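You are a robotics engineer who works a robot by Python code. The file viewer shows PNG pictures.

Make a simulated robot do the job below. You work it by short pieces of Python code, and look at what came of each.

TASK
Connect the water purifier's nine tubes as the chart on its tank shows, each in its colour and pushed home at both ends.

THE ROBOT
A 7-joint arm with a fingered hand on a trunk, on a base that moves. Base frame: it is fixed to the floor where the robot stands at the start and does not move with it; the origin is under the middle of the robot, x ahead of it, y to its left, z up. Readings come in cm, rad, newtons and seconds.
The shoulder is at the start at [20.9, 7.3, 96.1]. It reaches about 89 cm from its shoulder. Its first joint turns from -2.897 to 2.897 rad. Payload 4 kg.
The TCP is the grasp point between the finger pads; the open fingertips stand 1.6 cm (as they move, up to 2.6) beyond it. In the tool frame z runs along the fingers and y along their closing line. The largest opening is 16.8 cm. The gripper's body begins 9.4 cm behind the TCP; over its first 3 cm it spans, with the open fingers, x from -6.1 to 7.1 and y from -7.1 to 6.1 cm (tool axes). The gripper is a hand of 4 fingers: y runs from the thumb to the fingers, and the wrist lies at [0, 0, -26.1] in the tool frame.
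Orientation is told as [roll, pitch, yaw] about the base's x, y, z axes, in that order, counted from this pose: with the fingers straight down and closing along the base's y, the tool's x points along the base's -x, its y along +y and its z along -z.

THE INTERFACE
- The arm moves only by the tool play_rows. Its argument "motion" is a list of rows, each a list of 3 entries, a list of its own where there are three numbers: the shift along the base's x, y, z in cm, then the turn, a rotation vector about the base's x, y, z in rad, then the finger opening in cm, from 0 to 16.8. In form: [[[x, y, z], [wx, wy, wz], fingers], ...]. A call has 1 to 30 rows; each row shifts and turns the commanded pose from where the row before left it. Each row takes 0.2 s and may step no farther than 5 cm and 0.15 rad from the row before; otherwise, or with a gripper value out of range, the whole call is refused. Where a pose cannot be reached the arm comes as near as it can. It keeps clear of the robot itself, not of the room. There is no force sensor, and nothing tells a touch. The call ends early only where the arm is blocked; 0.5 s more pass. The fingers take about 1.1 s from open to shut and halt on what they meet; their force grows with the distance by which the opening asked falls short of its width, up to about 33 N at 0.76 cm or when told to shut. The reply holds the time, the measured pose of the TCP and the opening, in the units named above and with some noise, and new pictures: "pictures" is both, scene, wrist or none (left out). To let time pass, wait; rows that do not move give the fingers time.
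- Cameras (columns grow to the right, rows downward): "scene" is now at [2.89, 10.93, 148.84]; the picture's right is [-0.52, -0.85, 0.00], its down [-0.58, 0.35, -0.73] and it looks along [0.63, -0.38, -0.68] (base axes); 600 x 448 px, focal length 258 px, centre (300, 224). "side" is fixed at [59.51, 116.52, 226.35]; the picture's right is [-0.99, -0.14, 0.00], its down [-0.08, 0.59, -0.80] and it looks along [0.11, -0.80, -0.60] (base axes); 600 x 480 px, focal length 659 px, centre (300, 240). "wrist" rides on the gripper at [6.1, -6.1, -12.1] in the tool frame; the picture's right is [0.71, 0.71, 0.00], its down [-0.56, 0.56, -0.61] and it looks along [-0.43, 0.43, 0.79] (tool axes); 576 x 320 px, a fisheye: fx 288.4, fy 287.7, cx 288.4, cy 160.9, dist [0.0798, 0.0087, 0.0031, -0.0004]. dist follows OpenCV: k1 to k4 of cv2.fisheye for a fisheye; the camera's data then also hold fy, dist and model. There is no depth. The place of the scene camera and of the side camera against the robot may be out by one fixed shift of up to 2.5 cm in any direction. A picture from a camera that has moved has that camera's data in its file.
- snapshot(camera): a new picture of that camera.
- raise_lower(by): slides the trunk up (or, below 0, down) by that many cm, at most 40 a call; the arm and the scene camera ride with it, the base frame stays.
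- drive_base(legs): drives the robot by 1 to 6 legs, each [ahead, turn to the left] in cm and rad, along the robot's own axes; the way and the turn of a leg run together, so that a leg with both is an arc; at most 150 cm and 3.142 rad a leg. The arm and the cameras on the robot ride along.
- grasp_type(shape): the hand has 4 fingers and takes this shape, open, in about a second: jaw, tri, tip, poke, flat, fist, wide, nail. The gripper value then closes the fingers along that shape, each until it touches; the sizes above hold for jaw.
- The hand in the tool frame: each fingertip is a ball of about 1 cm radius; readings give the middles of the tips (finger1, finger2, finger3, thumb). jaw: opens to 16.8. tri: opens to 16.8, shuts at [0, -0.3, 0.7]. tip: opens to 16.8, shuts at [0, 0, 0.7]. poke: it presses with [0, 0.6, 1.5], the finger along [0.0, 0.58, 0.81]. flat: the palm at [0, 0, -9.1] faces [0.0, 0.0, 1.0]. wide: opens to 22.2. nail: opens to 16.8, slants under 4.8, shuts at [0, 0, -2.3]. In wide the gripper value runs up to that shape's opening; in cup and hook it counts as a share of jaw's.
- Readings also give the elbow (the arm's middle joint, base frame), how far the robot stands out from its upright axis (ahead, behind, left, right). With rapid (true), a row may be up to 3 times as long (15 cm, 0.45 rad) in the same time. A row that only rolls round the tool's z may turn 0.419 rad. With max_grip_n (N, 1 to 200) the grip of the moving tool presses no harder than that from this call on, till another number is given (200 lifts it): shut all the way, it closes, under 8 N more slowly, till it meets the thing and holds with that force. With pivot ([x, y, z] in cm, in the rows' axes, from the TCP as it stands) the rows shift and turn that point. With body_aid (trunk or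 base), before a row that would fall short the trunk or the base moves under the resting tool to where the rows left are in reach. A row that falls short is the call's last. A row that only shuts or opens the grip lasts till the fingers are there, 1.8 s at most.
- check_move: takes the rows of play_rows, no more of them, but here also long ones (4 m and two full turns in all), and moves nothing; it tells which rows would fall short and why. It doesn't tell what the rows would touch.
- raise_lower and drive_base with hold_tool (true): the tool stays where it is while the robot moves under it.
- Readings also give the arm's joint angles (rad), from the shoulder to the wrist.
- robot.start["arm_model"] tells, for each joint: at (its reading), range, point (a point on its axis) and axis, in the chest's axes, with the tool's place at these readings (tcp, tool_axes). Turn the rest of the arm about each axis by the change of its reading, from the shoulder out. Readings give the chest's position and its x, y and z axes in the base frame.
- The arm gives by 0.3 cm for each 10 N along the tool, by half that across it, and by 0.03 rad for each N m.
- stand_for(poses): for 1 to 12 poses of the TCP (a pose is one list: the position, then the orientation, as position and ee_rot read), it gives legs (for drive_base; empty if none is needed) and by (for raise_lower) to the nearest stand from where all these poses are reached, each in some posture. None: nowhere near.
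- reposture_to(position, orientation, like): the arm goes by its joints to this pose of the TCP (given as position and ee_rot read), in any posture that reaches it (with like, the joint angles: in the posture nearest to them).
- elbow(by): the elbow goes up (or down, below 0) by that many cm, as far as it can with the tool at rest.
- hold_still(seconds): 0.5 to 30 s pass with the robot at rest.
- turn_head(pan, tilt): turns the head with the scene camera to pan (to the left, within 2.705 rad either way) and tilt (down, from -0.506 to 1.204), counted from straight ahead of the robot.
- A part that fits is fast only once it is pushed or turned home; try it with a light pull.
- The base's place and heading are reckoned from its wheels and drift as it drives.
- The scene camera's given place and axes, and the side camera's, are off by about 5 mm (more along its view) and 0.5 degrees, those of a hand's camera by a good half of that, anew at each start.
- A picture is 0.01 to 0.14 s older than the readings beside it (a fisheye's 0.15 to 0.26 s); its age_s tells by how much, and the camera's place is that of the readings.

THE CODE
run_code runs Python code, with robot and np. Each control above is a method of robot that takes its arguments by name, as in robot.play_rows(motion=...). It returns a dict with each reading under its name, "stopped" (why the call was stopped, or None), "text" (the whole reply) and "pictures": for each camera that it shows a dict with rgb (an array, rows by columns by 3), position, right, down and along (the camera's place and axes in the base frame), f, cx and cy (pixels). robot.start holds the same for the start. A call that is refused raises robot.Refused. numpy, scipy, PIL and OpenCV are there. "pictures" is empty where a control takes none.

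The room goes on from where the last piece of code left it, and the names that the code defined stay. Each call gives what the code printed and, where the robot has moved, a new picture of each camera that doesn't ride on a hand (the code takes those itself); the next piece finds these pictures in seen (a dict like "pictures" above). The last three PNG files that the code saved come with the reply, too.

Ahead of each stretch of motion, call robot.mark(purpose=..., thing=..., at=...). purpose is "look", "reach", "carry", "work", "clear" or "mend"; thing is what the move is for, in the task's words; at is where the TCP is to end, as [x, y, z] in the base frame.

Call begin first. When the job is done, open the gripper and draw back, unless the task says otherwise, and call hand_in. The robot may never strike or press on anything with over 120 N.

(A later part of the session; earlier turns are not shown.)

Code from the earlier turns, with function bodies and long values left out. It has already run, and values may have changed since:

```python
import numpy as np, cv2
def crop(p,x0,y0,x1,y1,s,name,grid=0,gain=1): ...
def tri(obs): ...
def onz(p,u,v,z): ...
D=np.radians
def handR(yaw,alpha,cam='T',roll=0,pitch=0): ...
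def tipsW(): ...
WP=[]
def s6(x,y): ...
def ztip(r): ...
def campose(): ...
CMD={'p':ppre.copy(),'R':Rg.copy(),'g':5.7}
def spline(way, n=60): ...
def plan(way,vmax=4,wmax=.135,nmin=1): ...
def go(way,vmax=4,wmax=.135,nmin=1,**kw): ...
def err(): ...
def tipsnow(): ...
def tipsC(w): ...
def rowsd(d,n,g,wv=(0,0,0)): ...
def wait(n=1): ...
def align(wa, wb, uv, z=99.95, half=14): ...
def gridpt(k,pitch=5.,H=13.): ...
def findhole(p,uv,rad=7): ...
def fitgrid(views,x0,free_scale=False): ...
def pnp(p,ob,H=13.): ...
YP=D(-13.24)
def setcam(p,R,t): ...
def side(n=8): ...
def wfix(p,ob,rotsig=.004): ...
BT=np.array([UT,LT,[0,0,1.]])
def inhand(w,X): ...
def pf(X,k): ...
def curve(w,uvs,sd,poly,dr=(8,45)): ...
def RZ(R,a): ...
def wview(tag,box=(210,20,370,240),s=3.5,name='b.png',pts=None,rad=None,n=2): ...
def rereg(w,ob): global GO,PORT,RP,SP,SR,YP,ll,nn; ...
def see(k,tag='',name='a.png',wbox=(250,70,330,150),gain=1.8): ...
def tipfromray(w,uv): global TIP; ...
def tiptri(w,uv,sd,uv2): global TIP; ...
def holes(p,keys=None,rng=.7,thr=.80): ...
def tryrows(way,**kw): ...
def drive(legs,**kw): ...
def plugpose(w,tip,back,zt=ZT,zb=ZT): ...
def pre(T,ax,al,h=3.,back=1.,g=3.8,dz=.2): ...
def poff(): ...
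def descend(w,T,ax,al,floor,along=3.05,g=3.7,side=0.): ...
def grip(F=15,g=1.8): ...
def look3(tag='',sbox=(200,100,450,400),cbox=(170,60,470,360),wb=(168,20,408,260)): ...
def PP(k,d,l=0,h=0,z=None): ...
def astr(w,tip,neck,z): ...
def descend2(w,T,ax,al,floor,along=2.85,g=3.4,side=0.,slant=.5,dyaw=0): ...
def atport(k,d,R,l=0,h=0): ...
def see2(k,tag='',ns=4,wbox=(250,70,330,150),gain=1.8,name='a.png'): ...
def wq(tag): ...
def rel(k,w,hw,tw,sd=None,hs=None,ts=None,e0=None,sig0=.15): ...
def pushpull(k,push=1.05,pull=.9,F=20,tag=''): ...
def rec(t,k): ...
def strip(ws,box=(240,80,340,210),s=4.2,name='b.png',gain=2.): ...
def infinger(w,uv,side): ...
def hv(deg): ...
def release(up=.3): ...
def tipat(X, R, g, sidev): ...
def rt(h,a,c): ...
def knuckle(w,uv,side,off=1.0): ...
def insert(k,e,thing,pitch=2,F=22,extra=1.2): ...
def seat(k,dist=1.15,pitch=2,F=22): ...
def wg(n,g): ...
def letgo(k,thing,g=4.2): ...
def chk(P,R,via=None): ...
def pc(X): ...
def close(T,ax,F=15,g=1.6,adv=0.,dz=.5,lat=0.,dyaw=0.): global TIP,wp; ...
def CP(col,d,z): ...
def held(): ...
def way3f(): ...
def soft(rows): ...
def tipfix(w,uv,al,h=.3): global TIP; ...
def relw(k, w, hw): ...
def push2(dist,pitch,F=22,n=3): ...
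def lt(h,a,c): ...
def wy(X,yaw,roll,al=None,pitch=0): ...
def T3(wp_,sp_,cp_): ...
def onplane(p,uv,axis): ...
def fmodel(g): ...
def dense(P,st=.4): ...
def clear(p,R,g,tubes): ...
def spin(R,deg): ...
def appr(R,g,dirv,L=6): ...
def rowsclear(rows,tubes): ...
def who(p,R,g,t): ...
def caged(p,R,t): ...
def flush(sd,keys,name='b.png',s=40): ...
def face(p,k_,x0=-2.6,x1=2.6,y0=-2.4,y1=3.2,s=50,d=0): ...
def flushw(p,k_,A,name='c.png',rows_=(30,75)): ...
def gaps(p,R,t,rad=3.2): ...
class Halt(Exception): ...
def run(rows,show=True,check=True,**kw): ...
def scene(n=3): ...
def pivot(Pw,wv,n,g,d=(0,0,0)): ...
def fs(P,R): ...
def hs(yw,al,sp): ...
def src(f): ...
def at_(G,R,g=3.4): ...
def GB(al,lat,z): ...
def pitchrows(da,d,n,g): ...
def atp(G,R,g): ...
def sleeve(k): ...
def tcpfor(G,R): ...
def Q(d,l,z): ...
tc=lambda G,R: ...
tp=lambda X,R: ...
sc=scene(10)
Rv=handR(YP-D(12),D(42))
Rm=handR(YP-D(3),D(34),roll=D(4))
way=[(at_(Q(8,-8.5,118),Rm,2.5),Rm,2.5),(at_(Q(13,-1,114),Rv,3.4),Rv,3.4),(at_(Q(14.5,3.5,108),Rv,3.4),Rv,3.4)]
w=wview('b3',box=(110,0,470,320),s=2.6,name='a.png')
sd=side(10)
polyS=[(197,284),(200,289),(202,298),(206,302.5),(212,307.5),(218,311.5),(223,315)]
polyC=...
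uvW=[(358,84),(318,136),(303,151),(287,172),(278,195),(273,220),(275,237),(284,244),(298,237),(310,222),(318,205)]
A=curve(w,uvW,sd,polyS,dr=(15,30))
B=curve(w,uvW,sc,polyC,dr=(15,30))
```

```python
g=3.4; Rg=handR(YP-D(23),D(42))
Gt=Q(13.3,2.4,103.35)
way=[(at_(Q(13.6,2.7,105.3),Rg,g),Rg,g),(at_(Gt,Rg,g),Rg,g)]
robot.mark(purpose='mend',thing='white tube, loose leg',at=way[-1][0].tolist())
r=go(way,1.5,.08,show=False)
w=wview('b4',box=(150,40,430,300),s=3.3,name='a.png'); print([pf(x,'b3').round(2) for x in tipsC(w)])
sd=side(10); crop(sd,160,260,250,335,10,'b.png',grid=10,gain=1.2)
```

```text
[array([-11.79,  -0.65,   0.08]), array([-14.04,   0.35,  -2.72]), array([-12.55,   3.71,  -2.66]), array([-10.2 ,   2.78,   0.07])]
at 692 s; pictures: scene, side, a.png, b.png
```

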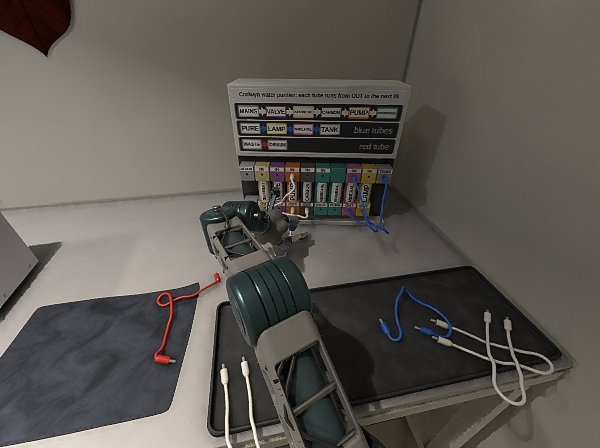

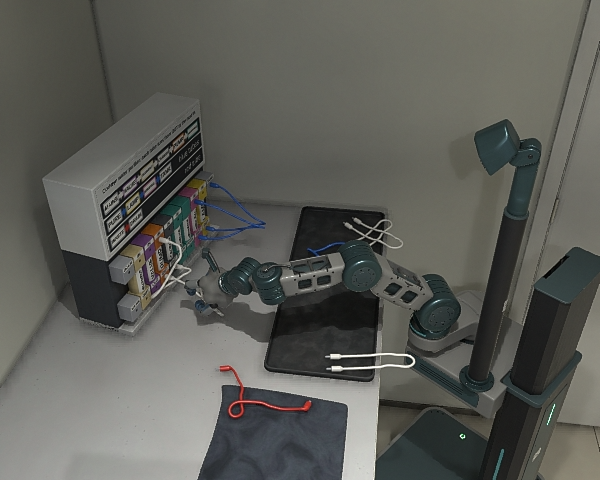

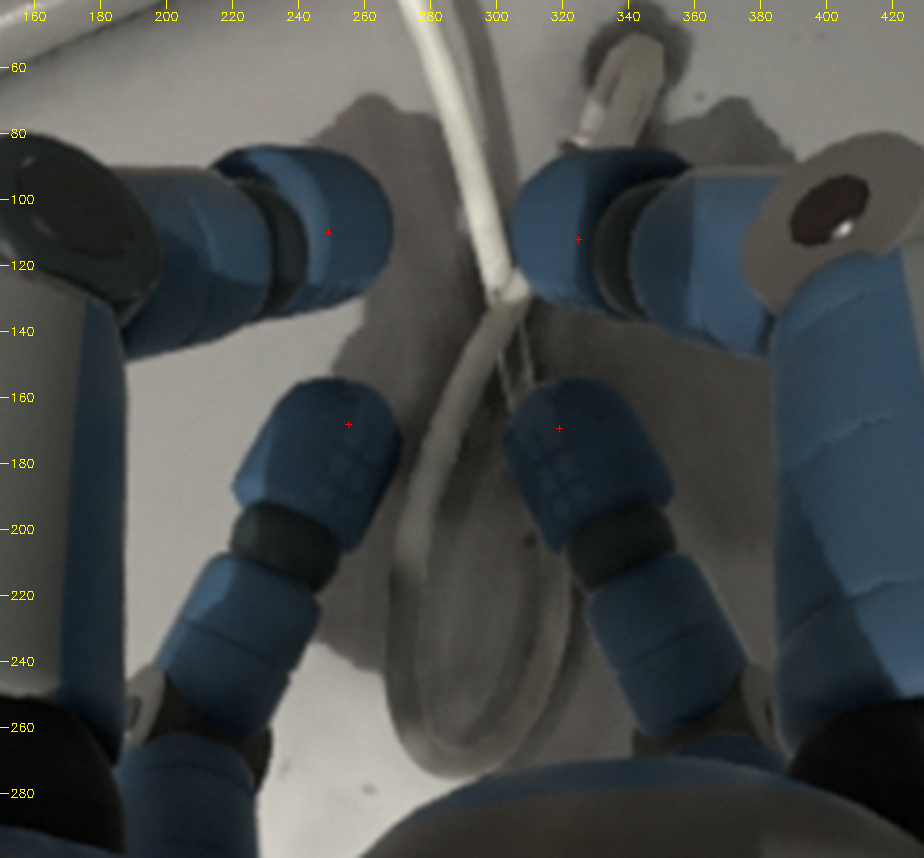

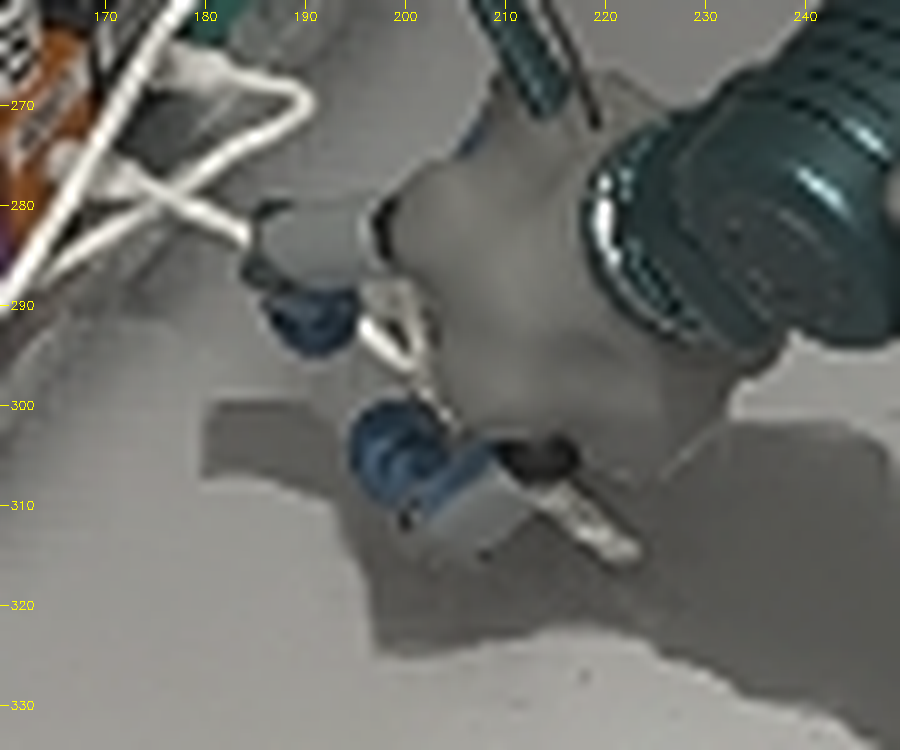

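```python
print([ (pf(x,'b3').round(1),x[2].round(1)) for x in curve(w,[(302,133),(287,160),(277,190),(273,220)],sd,polyS,dr=(13,22))])
p1=at_(Q(13.4,2.5,102.85),Rg,1.0); dp=p1-CMD['p']
r=run(rowsd(dp*.6,1,2.2)+rowsd(dp*.4,1,1.0)+rowsd([0,0,0],2,.5),max_grip_n=10,show=False); held()
w=wview('b5',box=(150,40,430,300),s=3.3,name='a.png'); print([pf(x,'b3').round(2) for x in tipsC(w)])
sd=side(10); crop(sd,160,260,250,335,10,'b.png',grid=10,gain=1.2)
```

```text
[(array([-11.2,   0.1,  -4.7]), np.float64(101.4)), (array([-12.7,   1.8,  -3.4]), np.float64(102.6)), (array([-14.2,   3. ,  -2.9]), np.float64(103.1)), (array([-15.7,   3.9,  -2.8]), np.float64(103.3))]
t 694.0 d 1.92 g 0.86
[array([-12.67,   1.3 ,  -1.83]), array([-13.72,   1.38,  -3.18]), array([-12.96,   3.15,  -3.14]), array([-12.08,   2.62,  -1.86])]
at 694 s; pictures: scene, side, a.png, b.png
```

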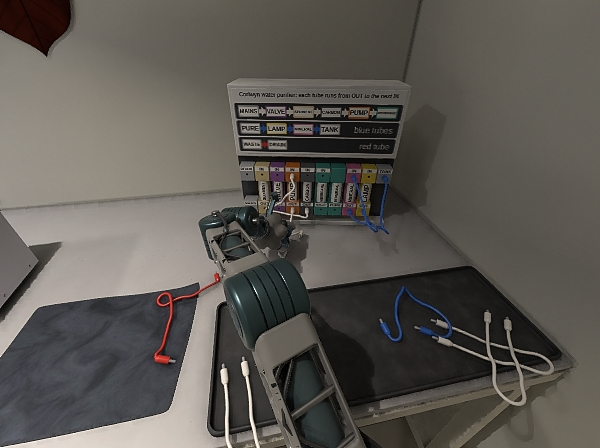

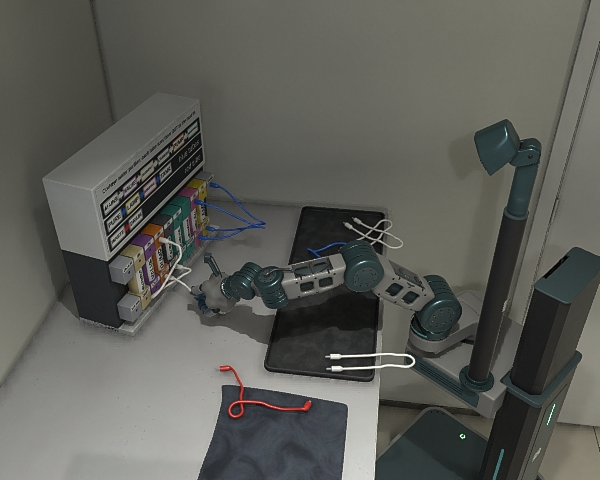

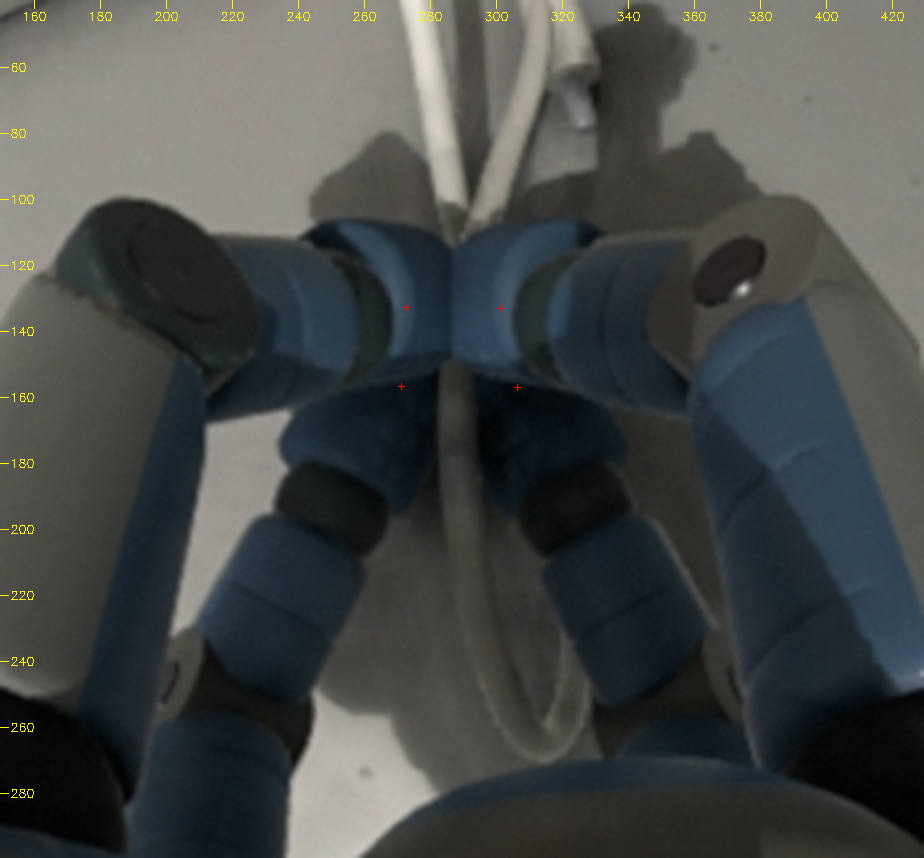

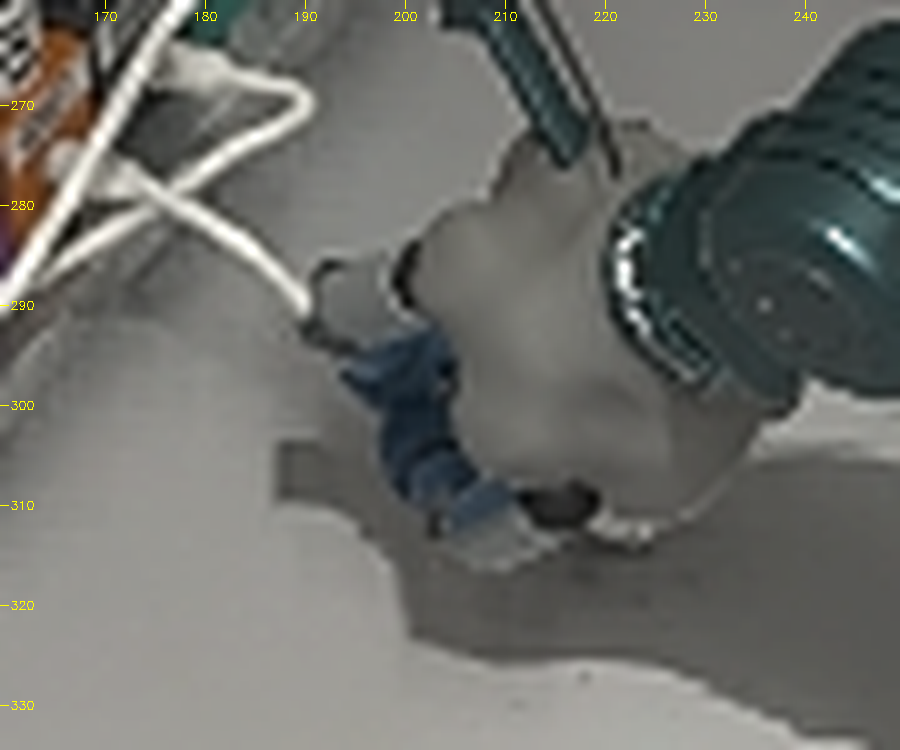

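```python
g=.5
Ra=handR(YP-D(22),D(38)); Rb=handR(YP-D(12),D(33)); Rc_=handR(YP+D(18),D(33)); Rd=handR(YP+D(50),D(36))
way=[(at_(Q(14.3,2.3,107),Ra,1.),Ra,g),(at_(Q(16.5,1.5,112.5),Rb,1.),Rb,g),(at_(Q(17.5,0,114),Rc_,1.),Rc_,g),(at_(Q(15.5,-1,110.5),Rd,1.),Rd,g)]
robot.mark(purpose='mend',thing='white tube, loose plug',at=way[-1][0].tolist())
r=go(way,2.2,.1,show=False); held()
w=wview('b6',box=(110,0,470,320),s=2.6,name='a.png')
sd=side(10); crop(sd,140,240,280,340,7,'b.png',grid=10,gain=1.2)
sc=scene(10); crop(sc,235,180,345,275,8,'c.png',grid=10,gain=1.2)
```

```text
t 698.2 d 1.92 g 0.79
at 700 s; pictures: scene, side, a.png, b.png, c.png
```

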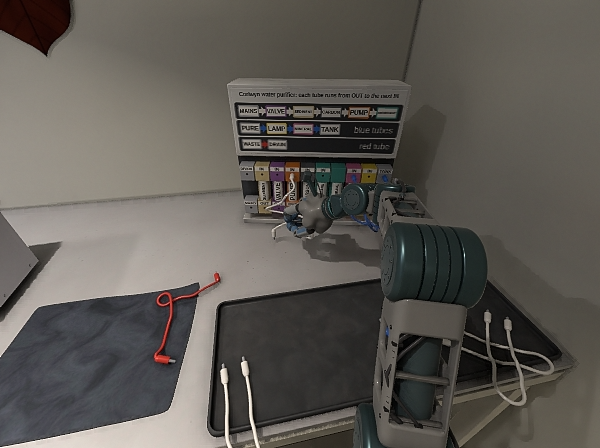

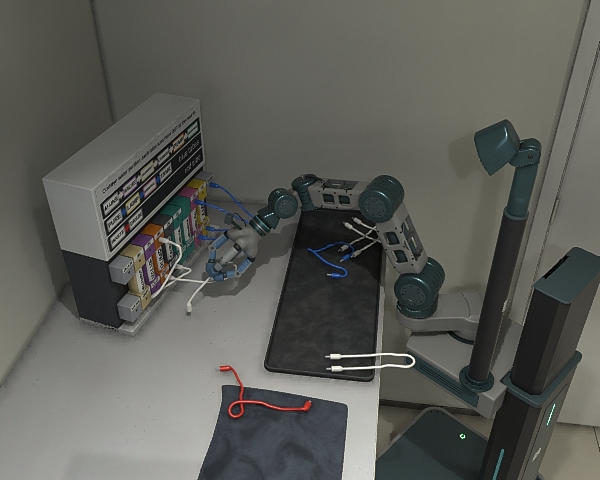

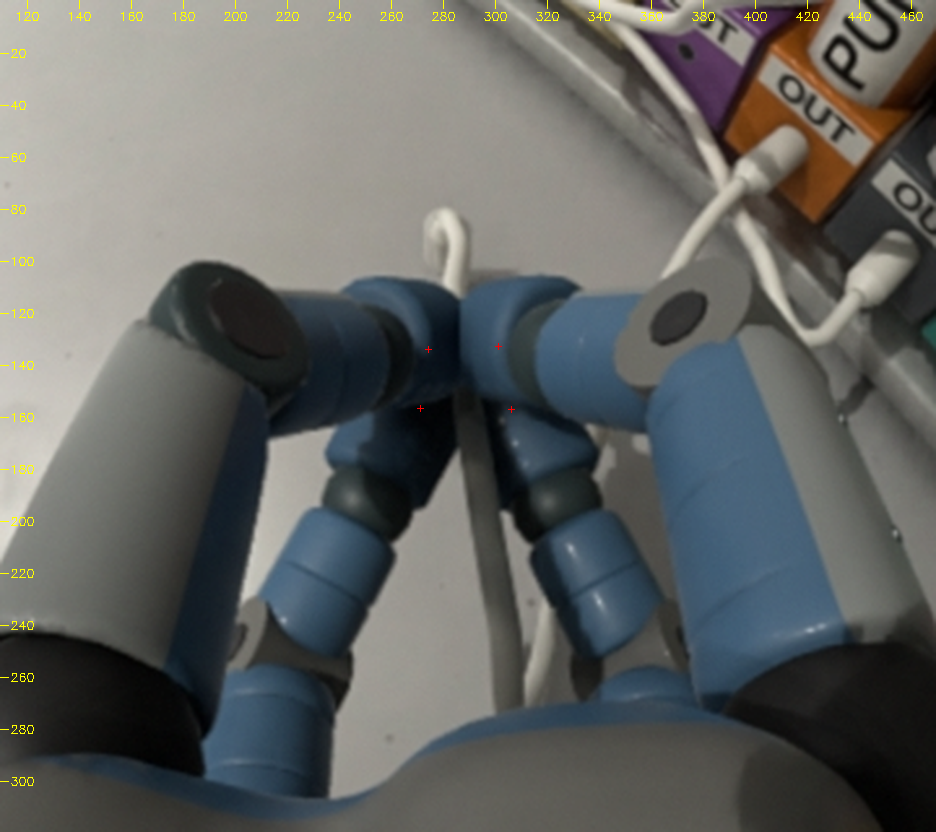

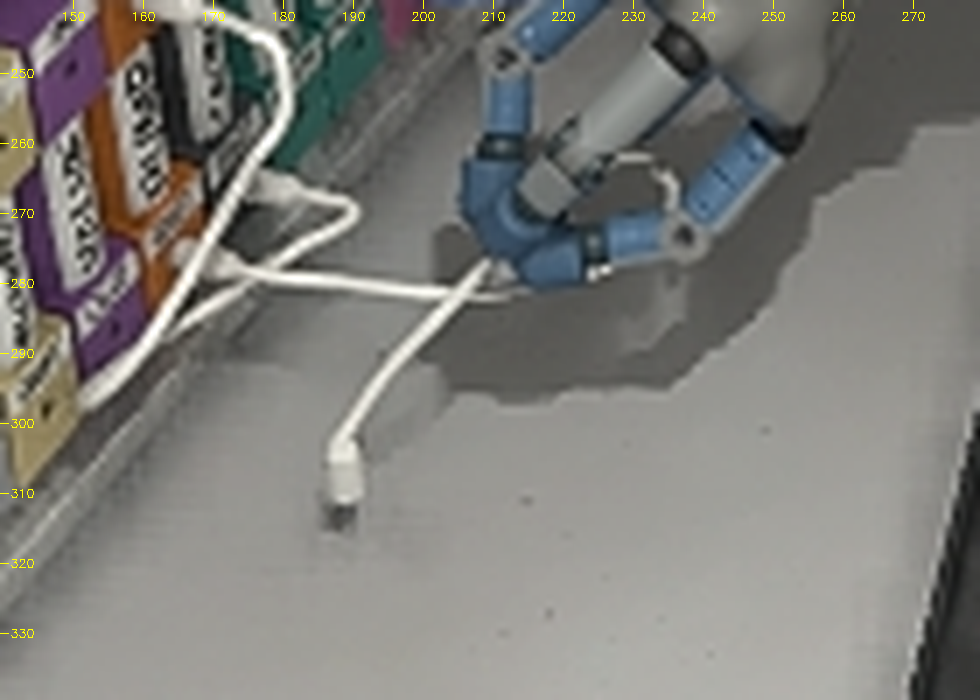

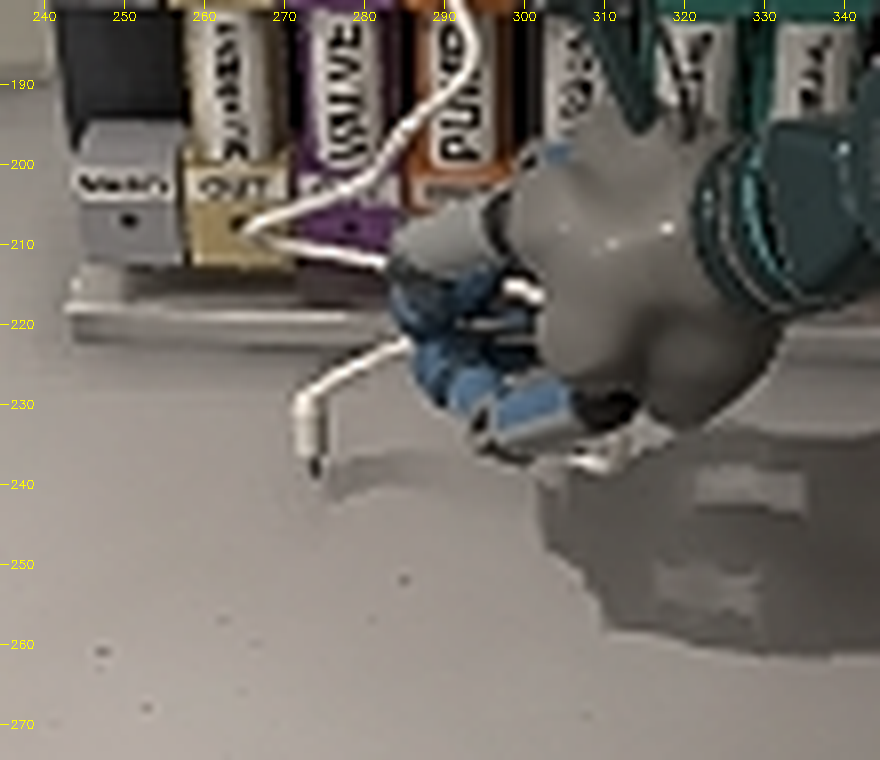

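```python
X,e=tri([(sd,188,314.5),(sc,274,239.3)]); print(pf(X,'b3').round(2),X,e)
X2,e=tri([(sd,188.7,302),(sc,272.8,229),(w,280,83)]); print(pf(X2,'b3').round(2),X2,e)
Gn=tipsC(w)[1:3].mean(0); print(pf(Gn,'b3'),Gn[2])
gap=X[2]-99.1
Re=handR(YP+D(56),D(38)); Rf=handR(YP+D(62),D(43))
z0=Gn[2]-gap-.1
way=[(at_(Q(13.4,1.6,z0+.3),Re,1.),Re,g),(at_(Q(13.8,1.0,z0-.2),Re,1.),Re,g),(at_(Q(14.6,-.6,z0-1.2),Re,1.),Re,g),(at_(Q(15.2,-2.0,z0-3.8),Rf,1.),Rf,g),(at_(Q(15.2,-2.7,102.8),Rf,1.),Rf,g),(at_(Q(15.1,-3.0,100.3),Rf,1.),Rf,g)]
r=go(way,1.5,.08,show=False); held()
w=wview('b7',box=(110,0,470,320),s=2.6,name='a.png')
sd=side(10); crop(sd,140,240,280,340,7,'b.png',grid=10,gain=1.2)
sc=scene(10); crop(sc,235,180,345,275,8,'c.png',grid=10,gain=1.2)
```

```text
[-9.66  5.73 -6.62] [105.68 -12.29  99.43] [0.05, 0.05]
[-10.44   5.68  -1.76] [104.91 -12.15 104.29] [0.07, 0.12, 0.16]
[-15.45  -1.37   4.45] 110.49869022834727
t 702.4 d 1.76 g 0.79
at 703 s; pictures: scene, side, a.png, b.png, c.png
```

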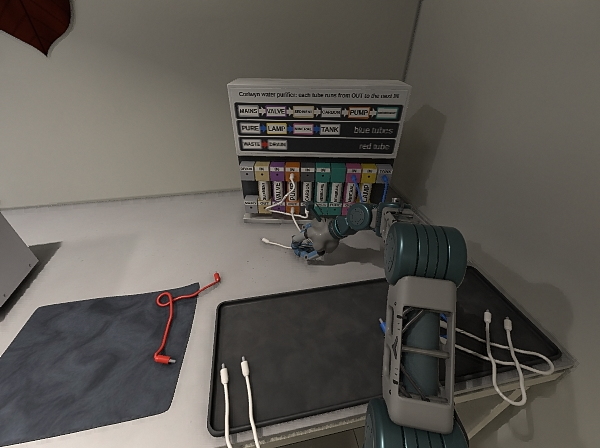

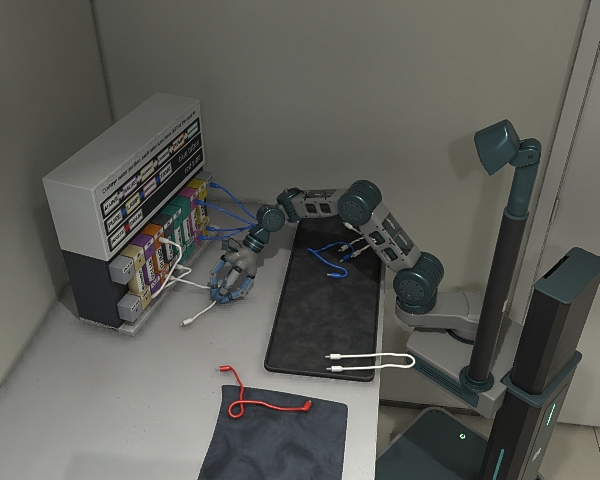

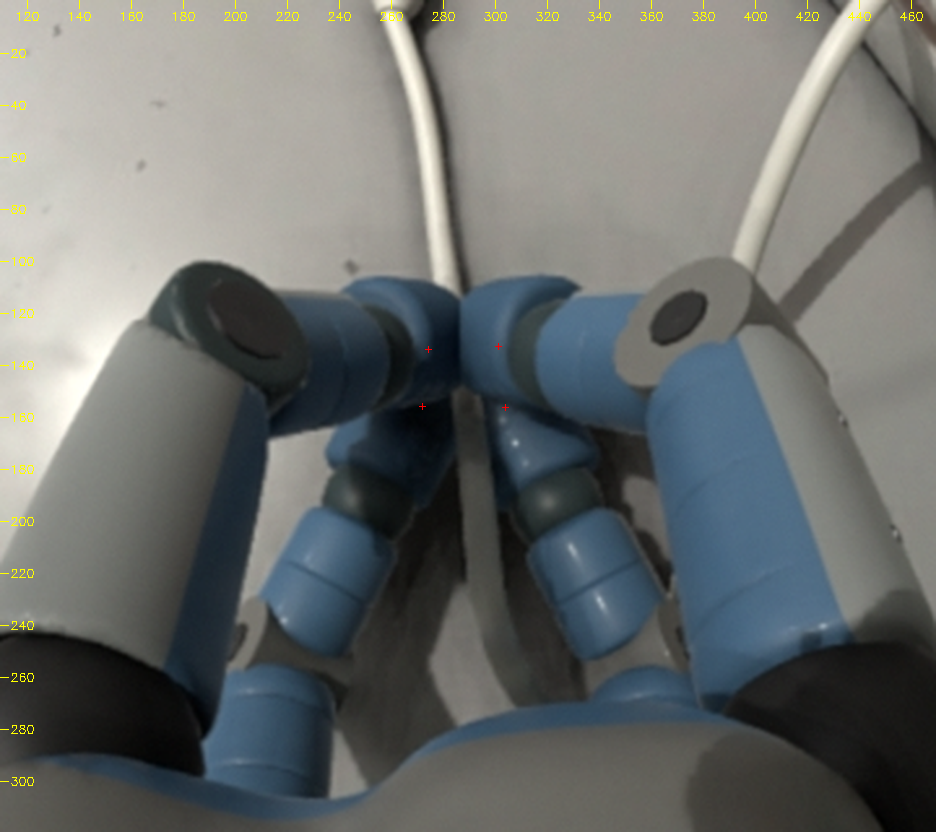

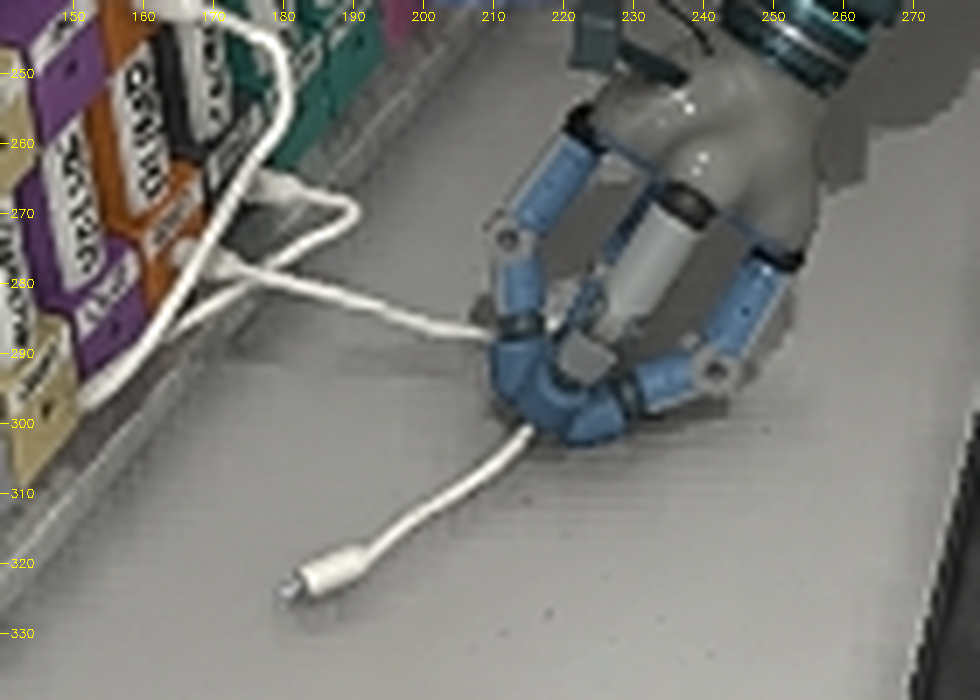

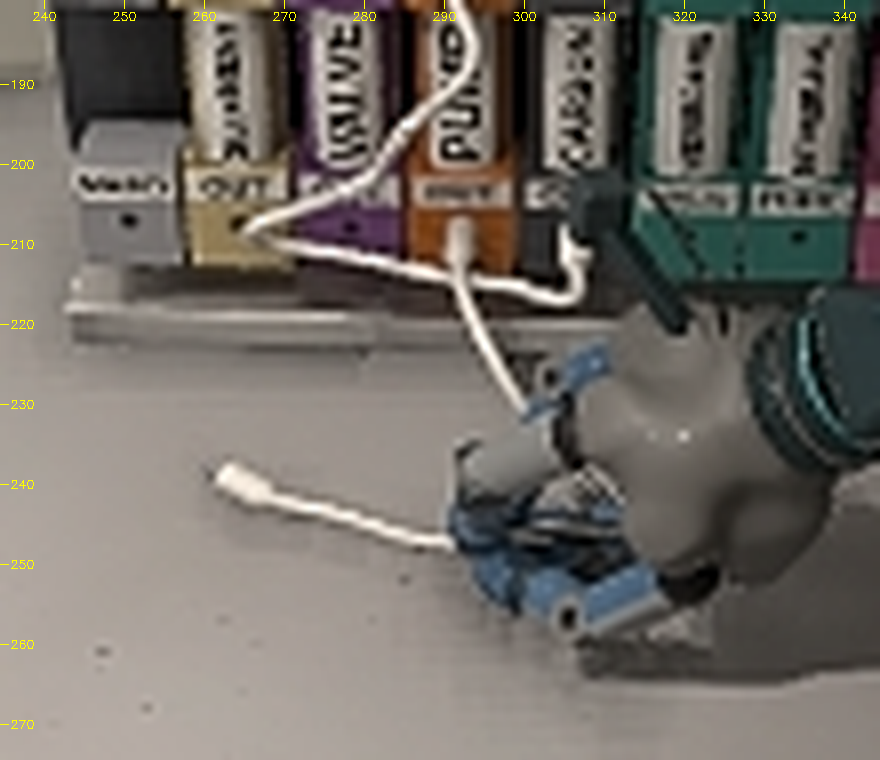

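```python
g=3.4; Rf2=handR(YP+D(62),D(45)); pa=at_(Q(14.9,-2.6,100.25),Rf,g); dp=pa-CMD['p']
robot.mark(purpose='reach',thing='white tube, second plug',at=Q(10,7,101).tolist())
r=run(rowsd(dp*.5,1,2.2)+rowsd(dp*.5,1,g)+rowsd([0,0,0],1,g),max_grip_n=20,show=False); held()
w=wview('b8',box=(110,0,470,320),s=2.6,name='a.png')
sd=side(10); crop(sd,140,240,280,340,7,'b.png',grid=10,gain=1.2)
```

```text
t 703.6 d 3.81 g 3.38
at 704 s; pictures: scene, side, a.png, b.png
```

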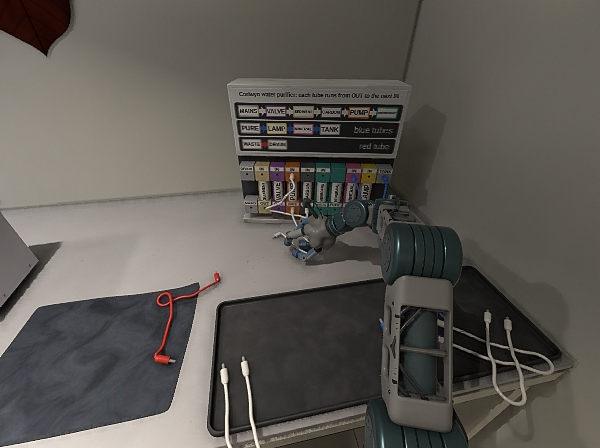

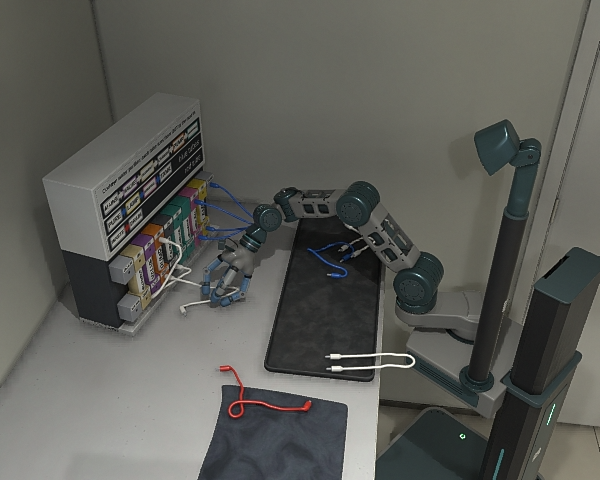

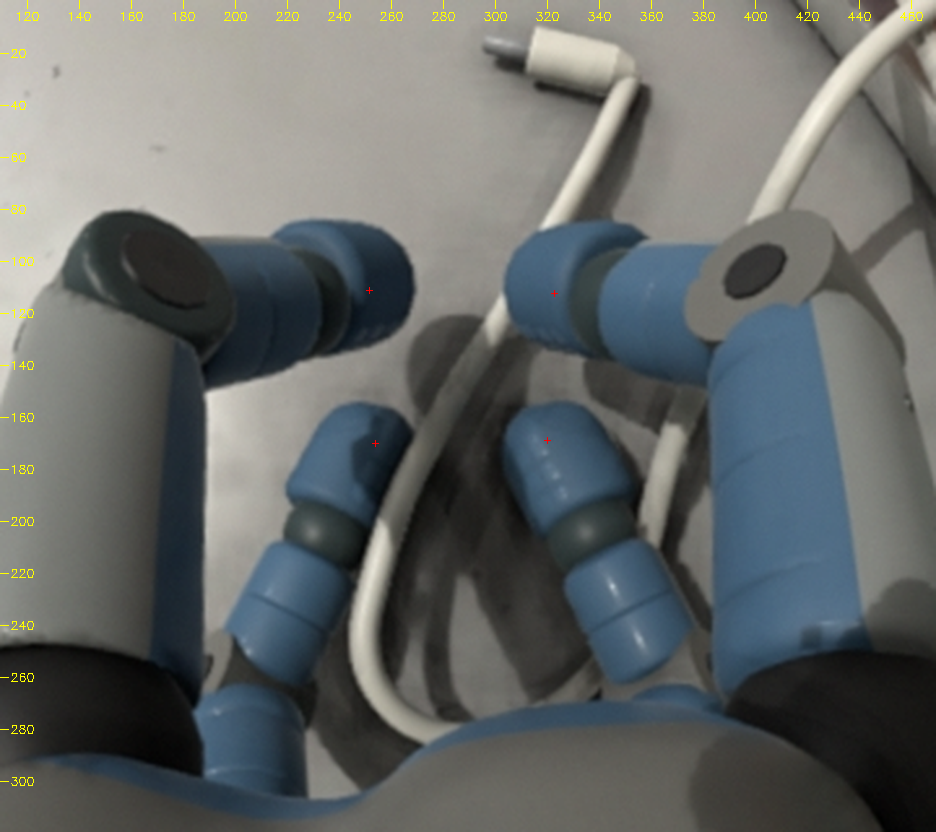

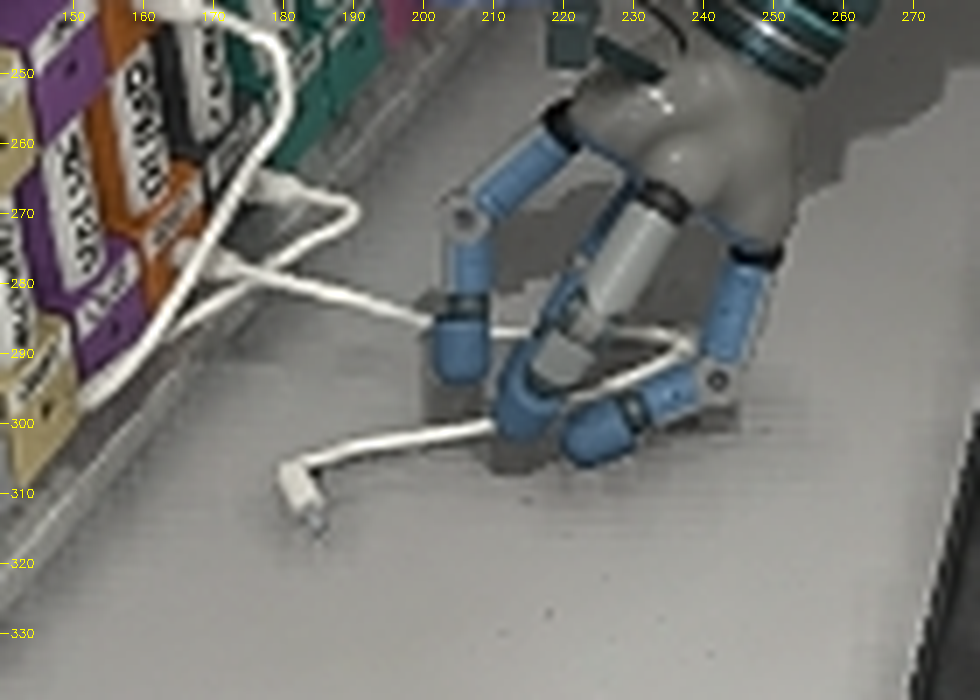

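```python
polyS=[(181,306),(190,303.5),(200,301.5),(210,300.3),(220,297.5),(227,294.5),(237,289)]
A=curve(w,[(352,32),(337,58),(322,85),(297,130),(272,170),(255,210),(250,250)],sd,polyS,dr=(12,25))
for a in A: print(pf(a,'b3').round(1),a[2].round(1))
print(pf(onz(w,296,17,99.75),'b3'),[pf(x,'b3').round(2) for x in tipsC(w)])
sc=scene(10); crop(sc,235,180,345,275,8,'c.png',grid=10,gain=1.2)
```

```text
[-6.7  3.3 -6.3] 99.7
[-8.8  1.9 -5.9] 100.1
[-10.7   0.6  -5.7] 100.3
[-13.4  -1.2  -5.8] 100.3
[-15.8  -2.7  -5.2] 100.9
[-17.5  -4.2  -4.5] 101.6
[-18.7  -5.9  -4.2] 101.8
[-9.49  6.12 -6.3 ] [array([-12.25,  -1.58,  -3.11]), array([-13.32,  -3.81,  -5.95]), array([-16.71,  -2.07,  -5.96]), array([-15.34,   0.14,  -3.1 ])]
at 704 s; pictures: c.png
```

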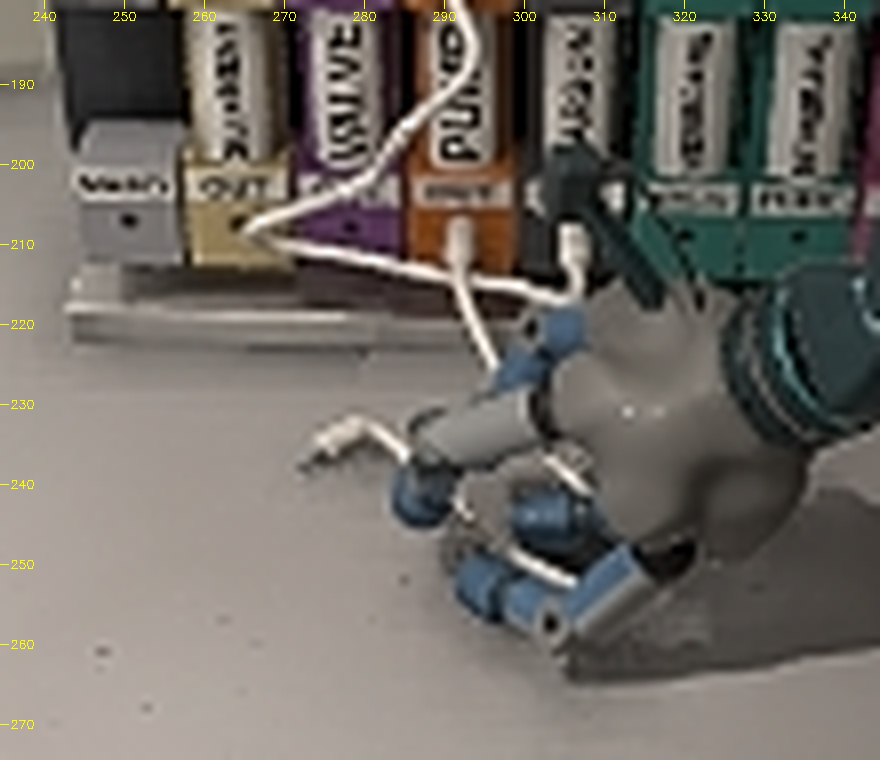

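```python
R11=handR(YP+D(48),D(44)); Rm=handR(YP+D(56),D(46))
robot.mark(purpose='mend',thing='white tube, loose plug',at=at_(Q(10.2,1.2,100.1),R11,g).tolist())
r=go([(at_(Q(12.7,-.6,100.25),Rm,g),Rm,g),(at_(Q(10.2,1.3,100.12),R11,g),R11,g)],1.3,.08,show=False); held()
w=wview('b9',box=(110,0,470,320),s=2.6,name='a.png'); print([pf(x,'b3').round(2) for x in tipsC(w)])
sd=side(10); crop(sd,140,240,280,340,7,'b.png',grid=10,gain=1.2)
```

```text
t 705.4 d 3.69 g 3.37
[array([-7.23,  1.73, -3.23]), array([-8.83, -0.14, -5.97]), array([-11.66,   2.23,  -5.9 ]), array([-9.82,  4.14, -3.22])]
at 705 s; pictures: scene, side, a.png, b.png
```

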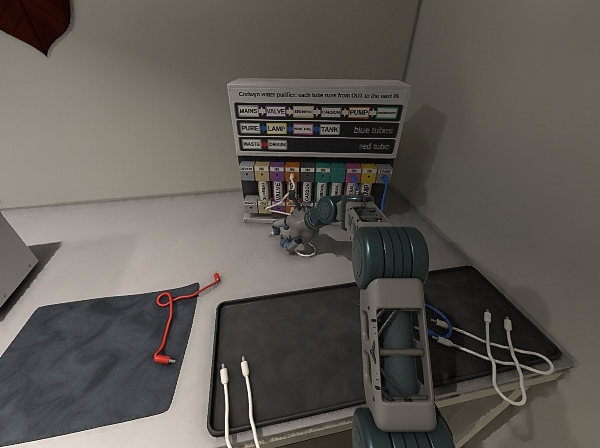

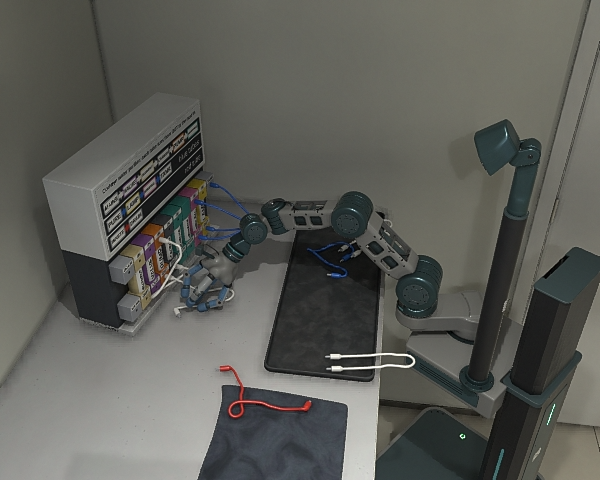

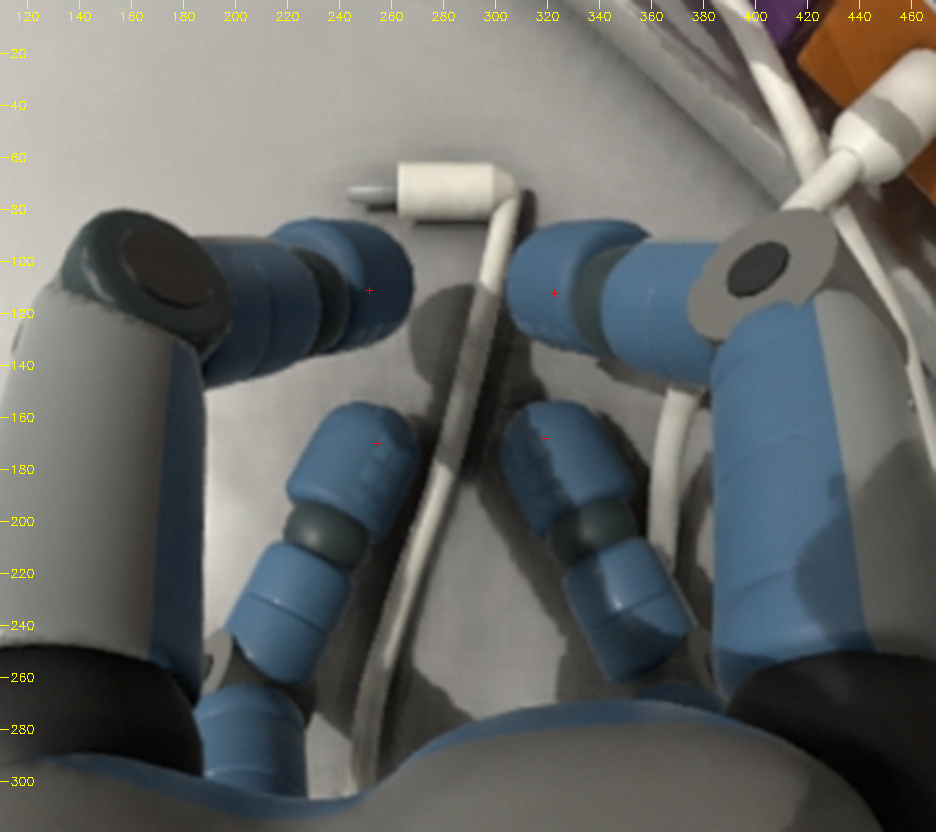

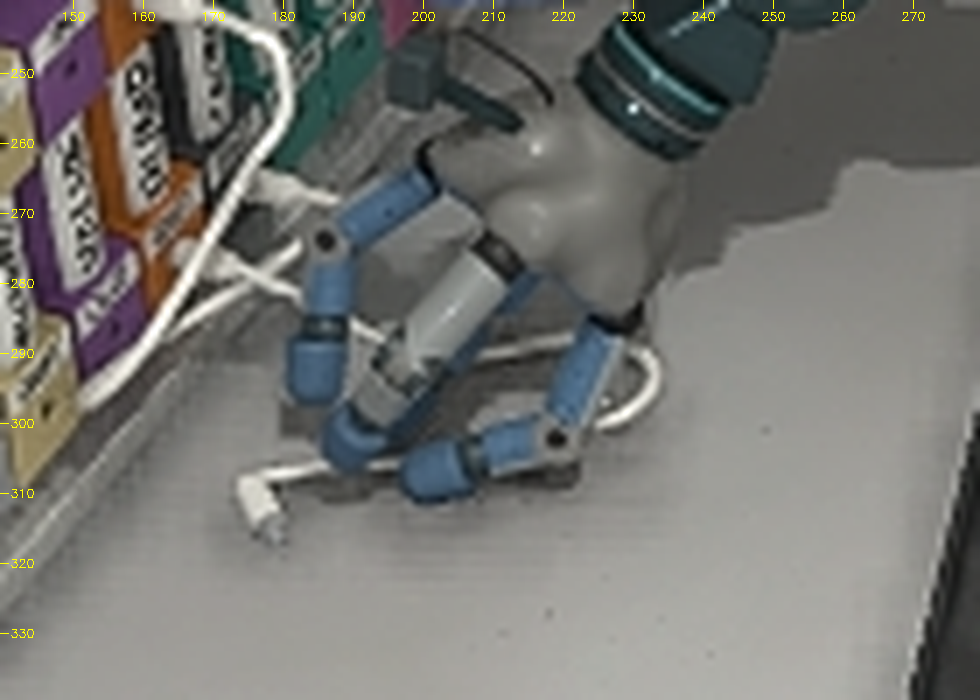

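```python
a=onz(w,284,170,99.45); b_=onz(w,295,120,99.45); print(pf(a,'b3'),pf(b_,'b3'),pf(onz(w,307,76,99.7),'b3'))
dv=(b_-a)/np.linalg.norm(b_-a); Gp=a+2.0*dv; R12=handR(YP+D(44),D(42))
p0=at_(np.r_[Gp[:2],100.1],R12,g); p1=at_(np.r_[Gp[:2],99.9],R12,1.0)
r=go([(p0,R12,g)],1.0,.06,show=False); dp=p1-CMD['p']
r=run(rowsd(dp*.55,1,1.9)+rowsd(dp*.45,1,1.0)+rowsd([0,0,0],2,.5),max_grip_n=10,show=False); held()
w=wview('b10',box=(150,40,430,300),s=3.3,name='a.png'); print([pf(x,'b3').round(2) for x in tipsC(w)])
```

```text
[-10.37   1.18  -6.6 ] [-7.82  3.03 -6.6 ] [-5.36  4.63 -6.35]
t 712.3 d 1.77 g 1.37
[array([-7.63,  2.28, -4.59]), array([-8.29,  1.49, -5.92]), array([-9.58,  2.7 , -5.99]), array([-8.54,  3.31, -4.61])]
at 713 s; pictures: scene, side, a.png
```

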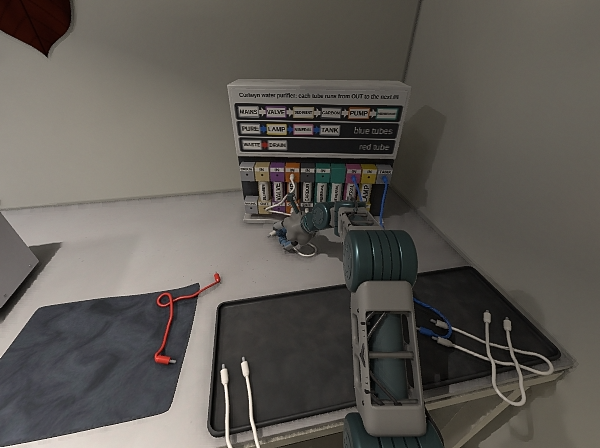

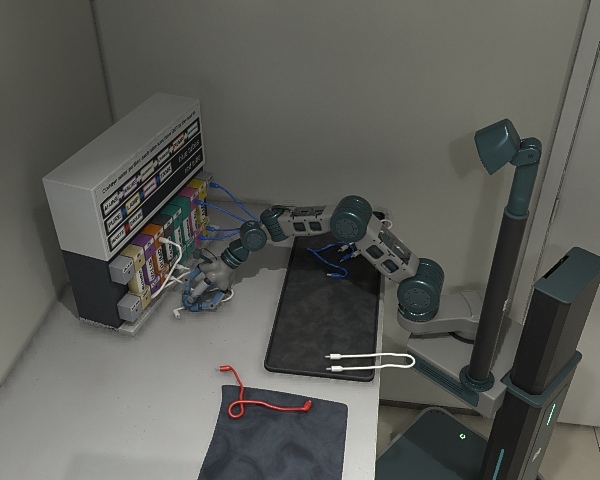

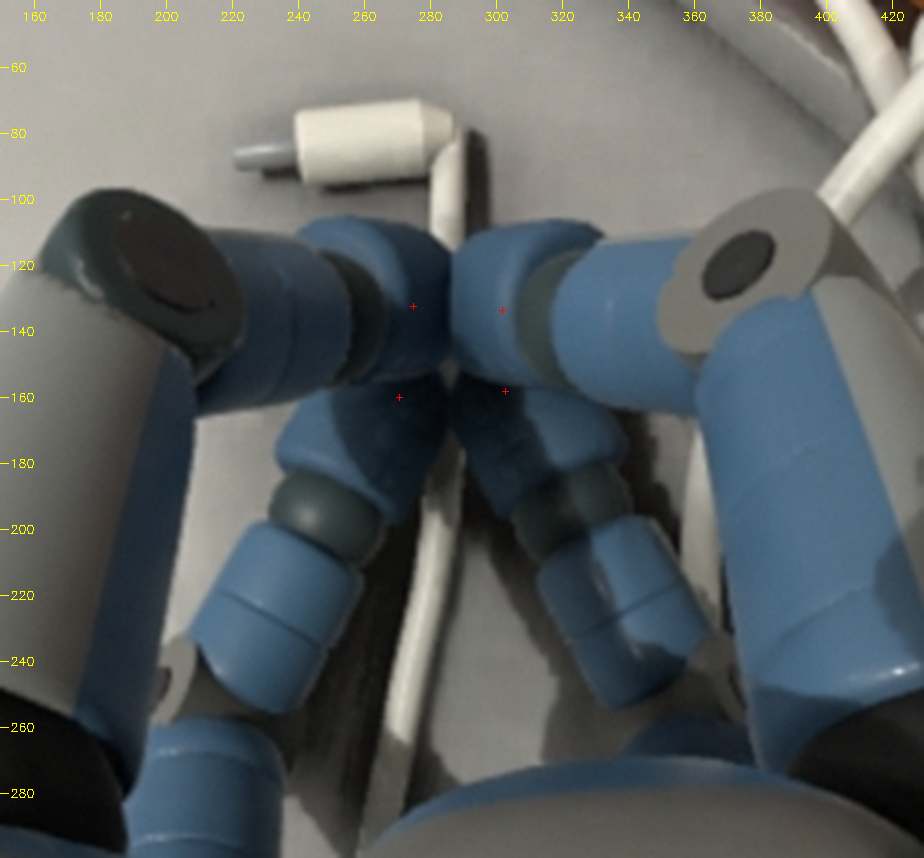

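```python
g=.5; Ra=handR(YP+D(48),D(42)); Rb=handR(YP+D(58),D(42))
way=[(at_(Q(9.5,2.1,101.8),Ra,1.),Ra,g),(at_(Q(10.0,3.4,104.8),Rb,1.),Rb,g)]
r=go(way,1.4,.08,show=False); held()
w=wview('b11',box=(110,0,470,320),s=2.6,name='a.png'); print([pf(x,'b3').round(2) for x in tipsC(w)])
sd=side(10); crop(sd,140,240,280,340,7,'b.png',grid=10,gain=1.2)
sc=scene(10); crop(sc,235,180,345,275,8,'c.png',grid=10,gain=1.2)
```

```text
t 716.6 d 1.77 g 1.3
[array([-8.76,  3.63,  0.22]), array([-9.21,  2.71, -1.1 ]), array([-10.75,   3.57,  -1.17]), array([-10.03,   4.46,   0.2 ])]
at 721 s; pictures: scene, side, a.png, b.png, c.png
```

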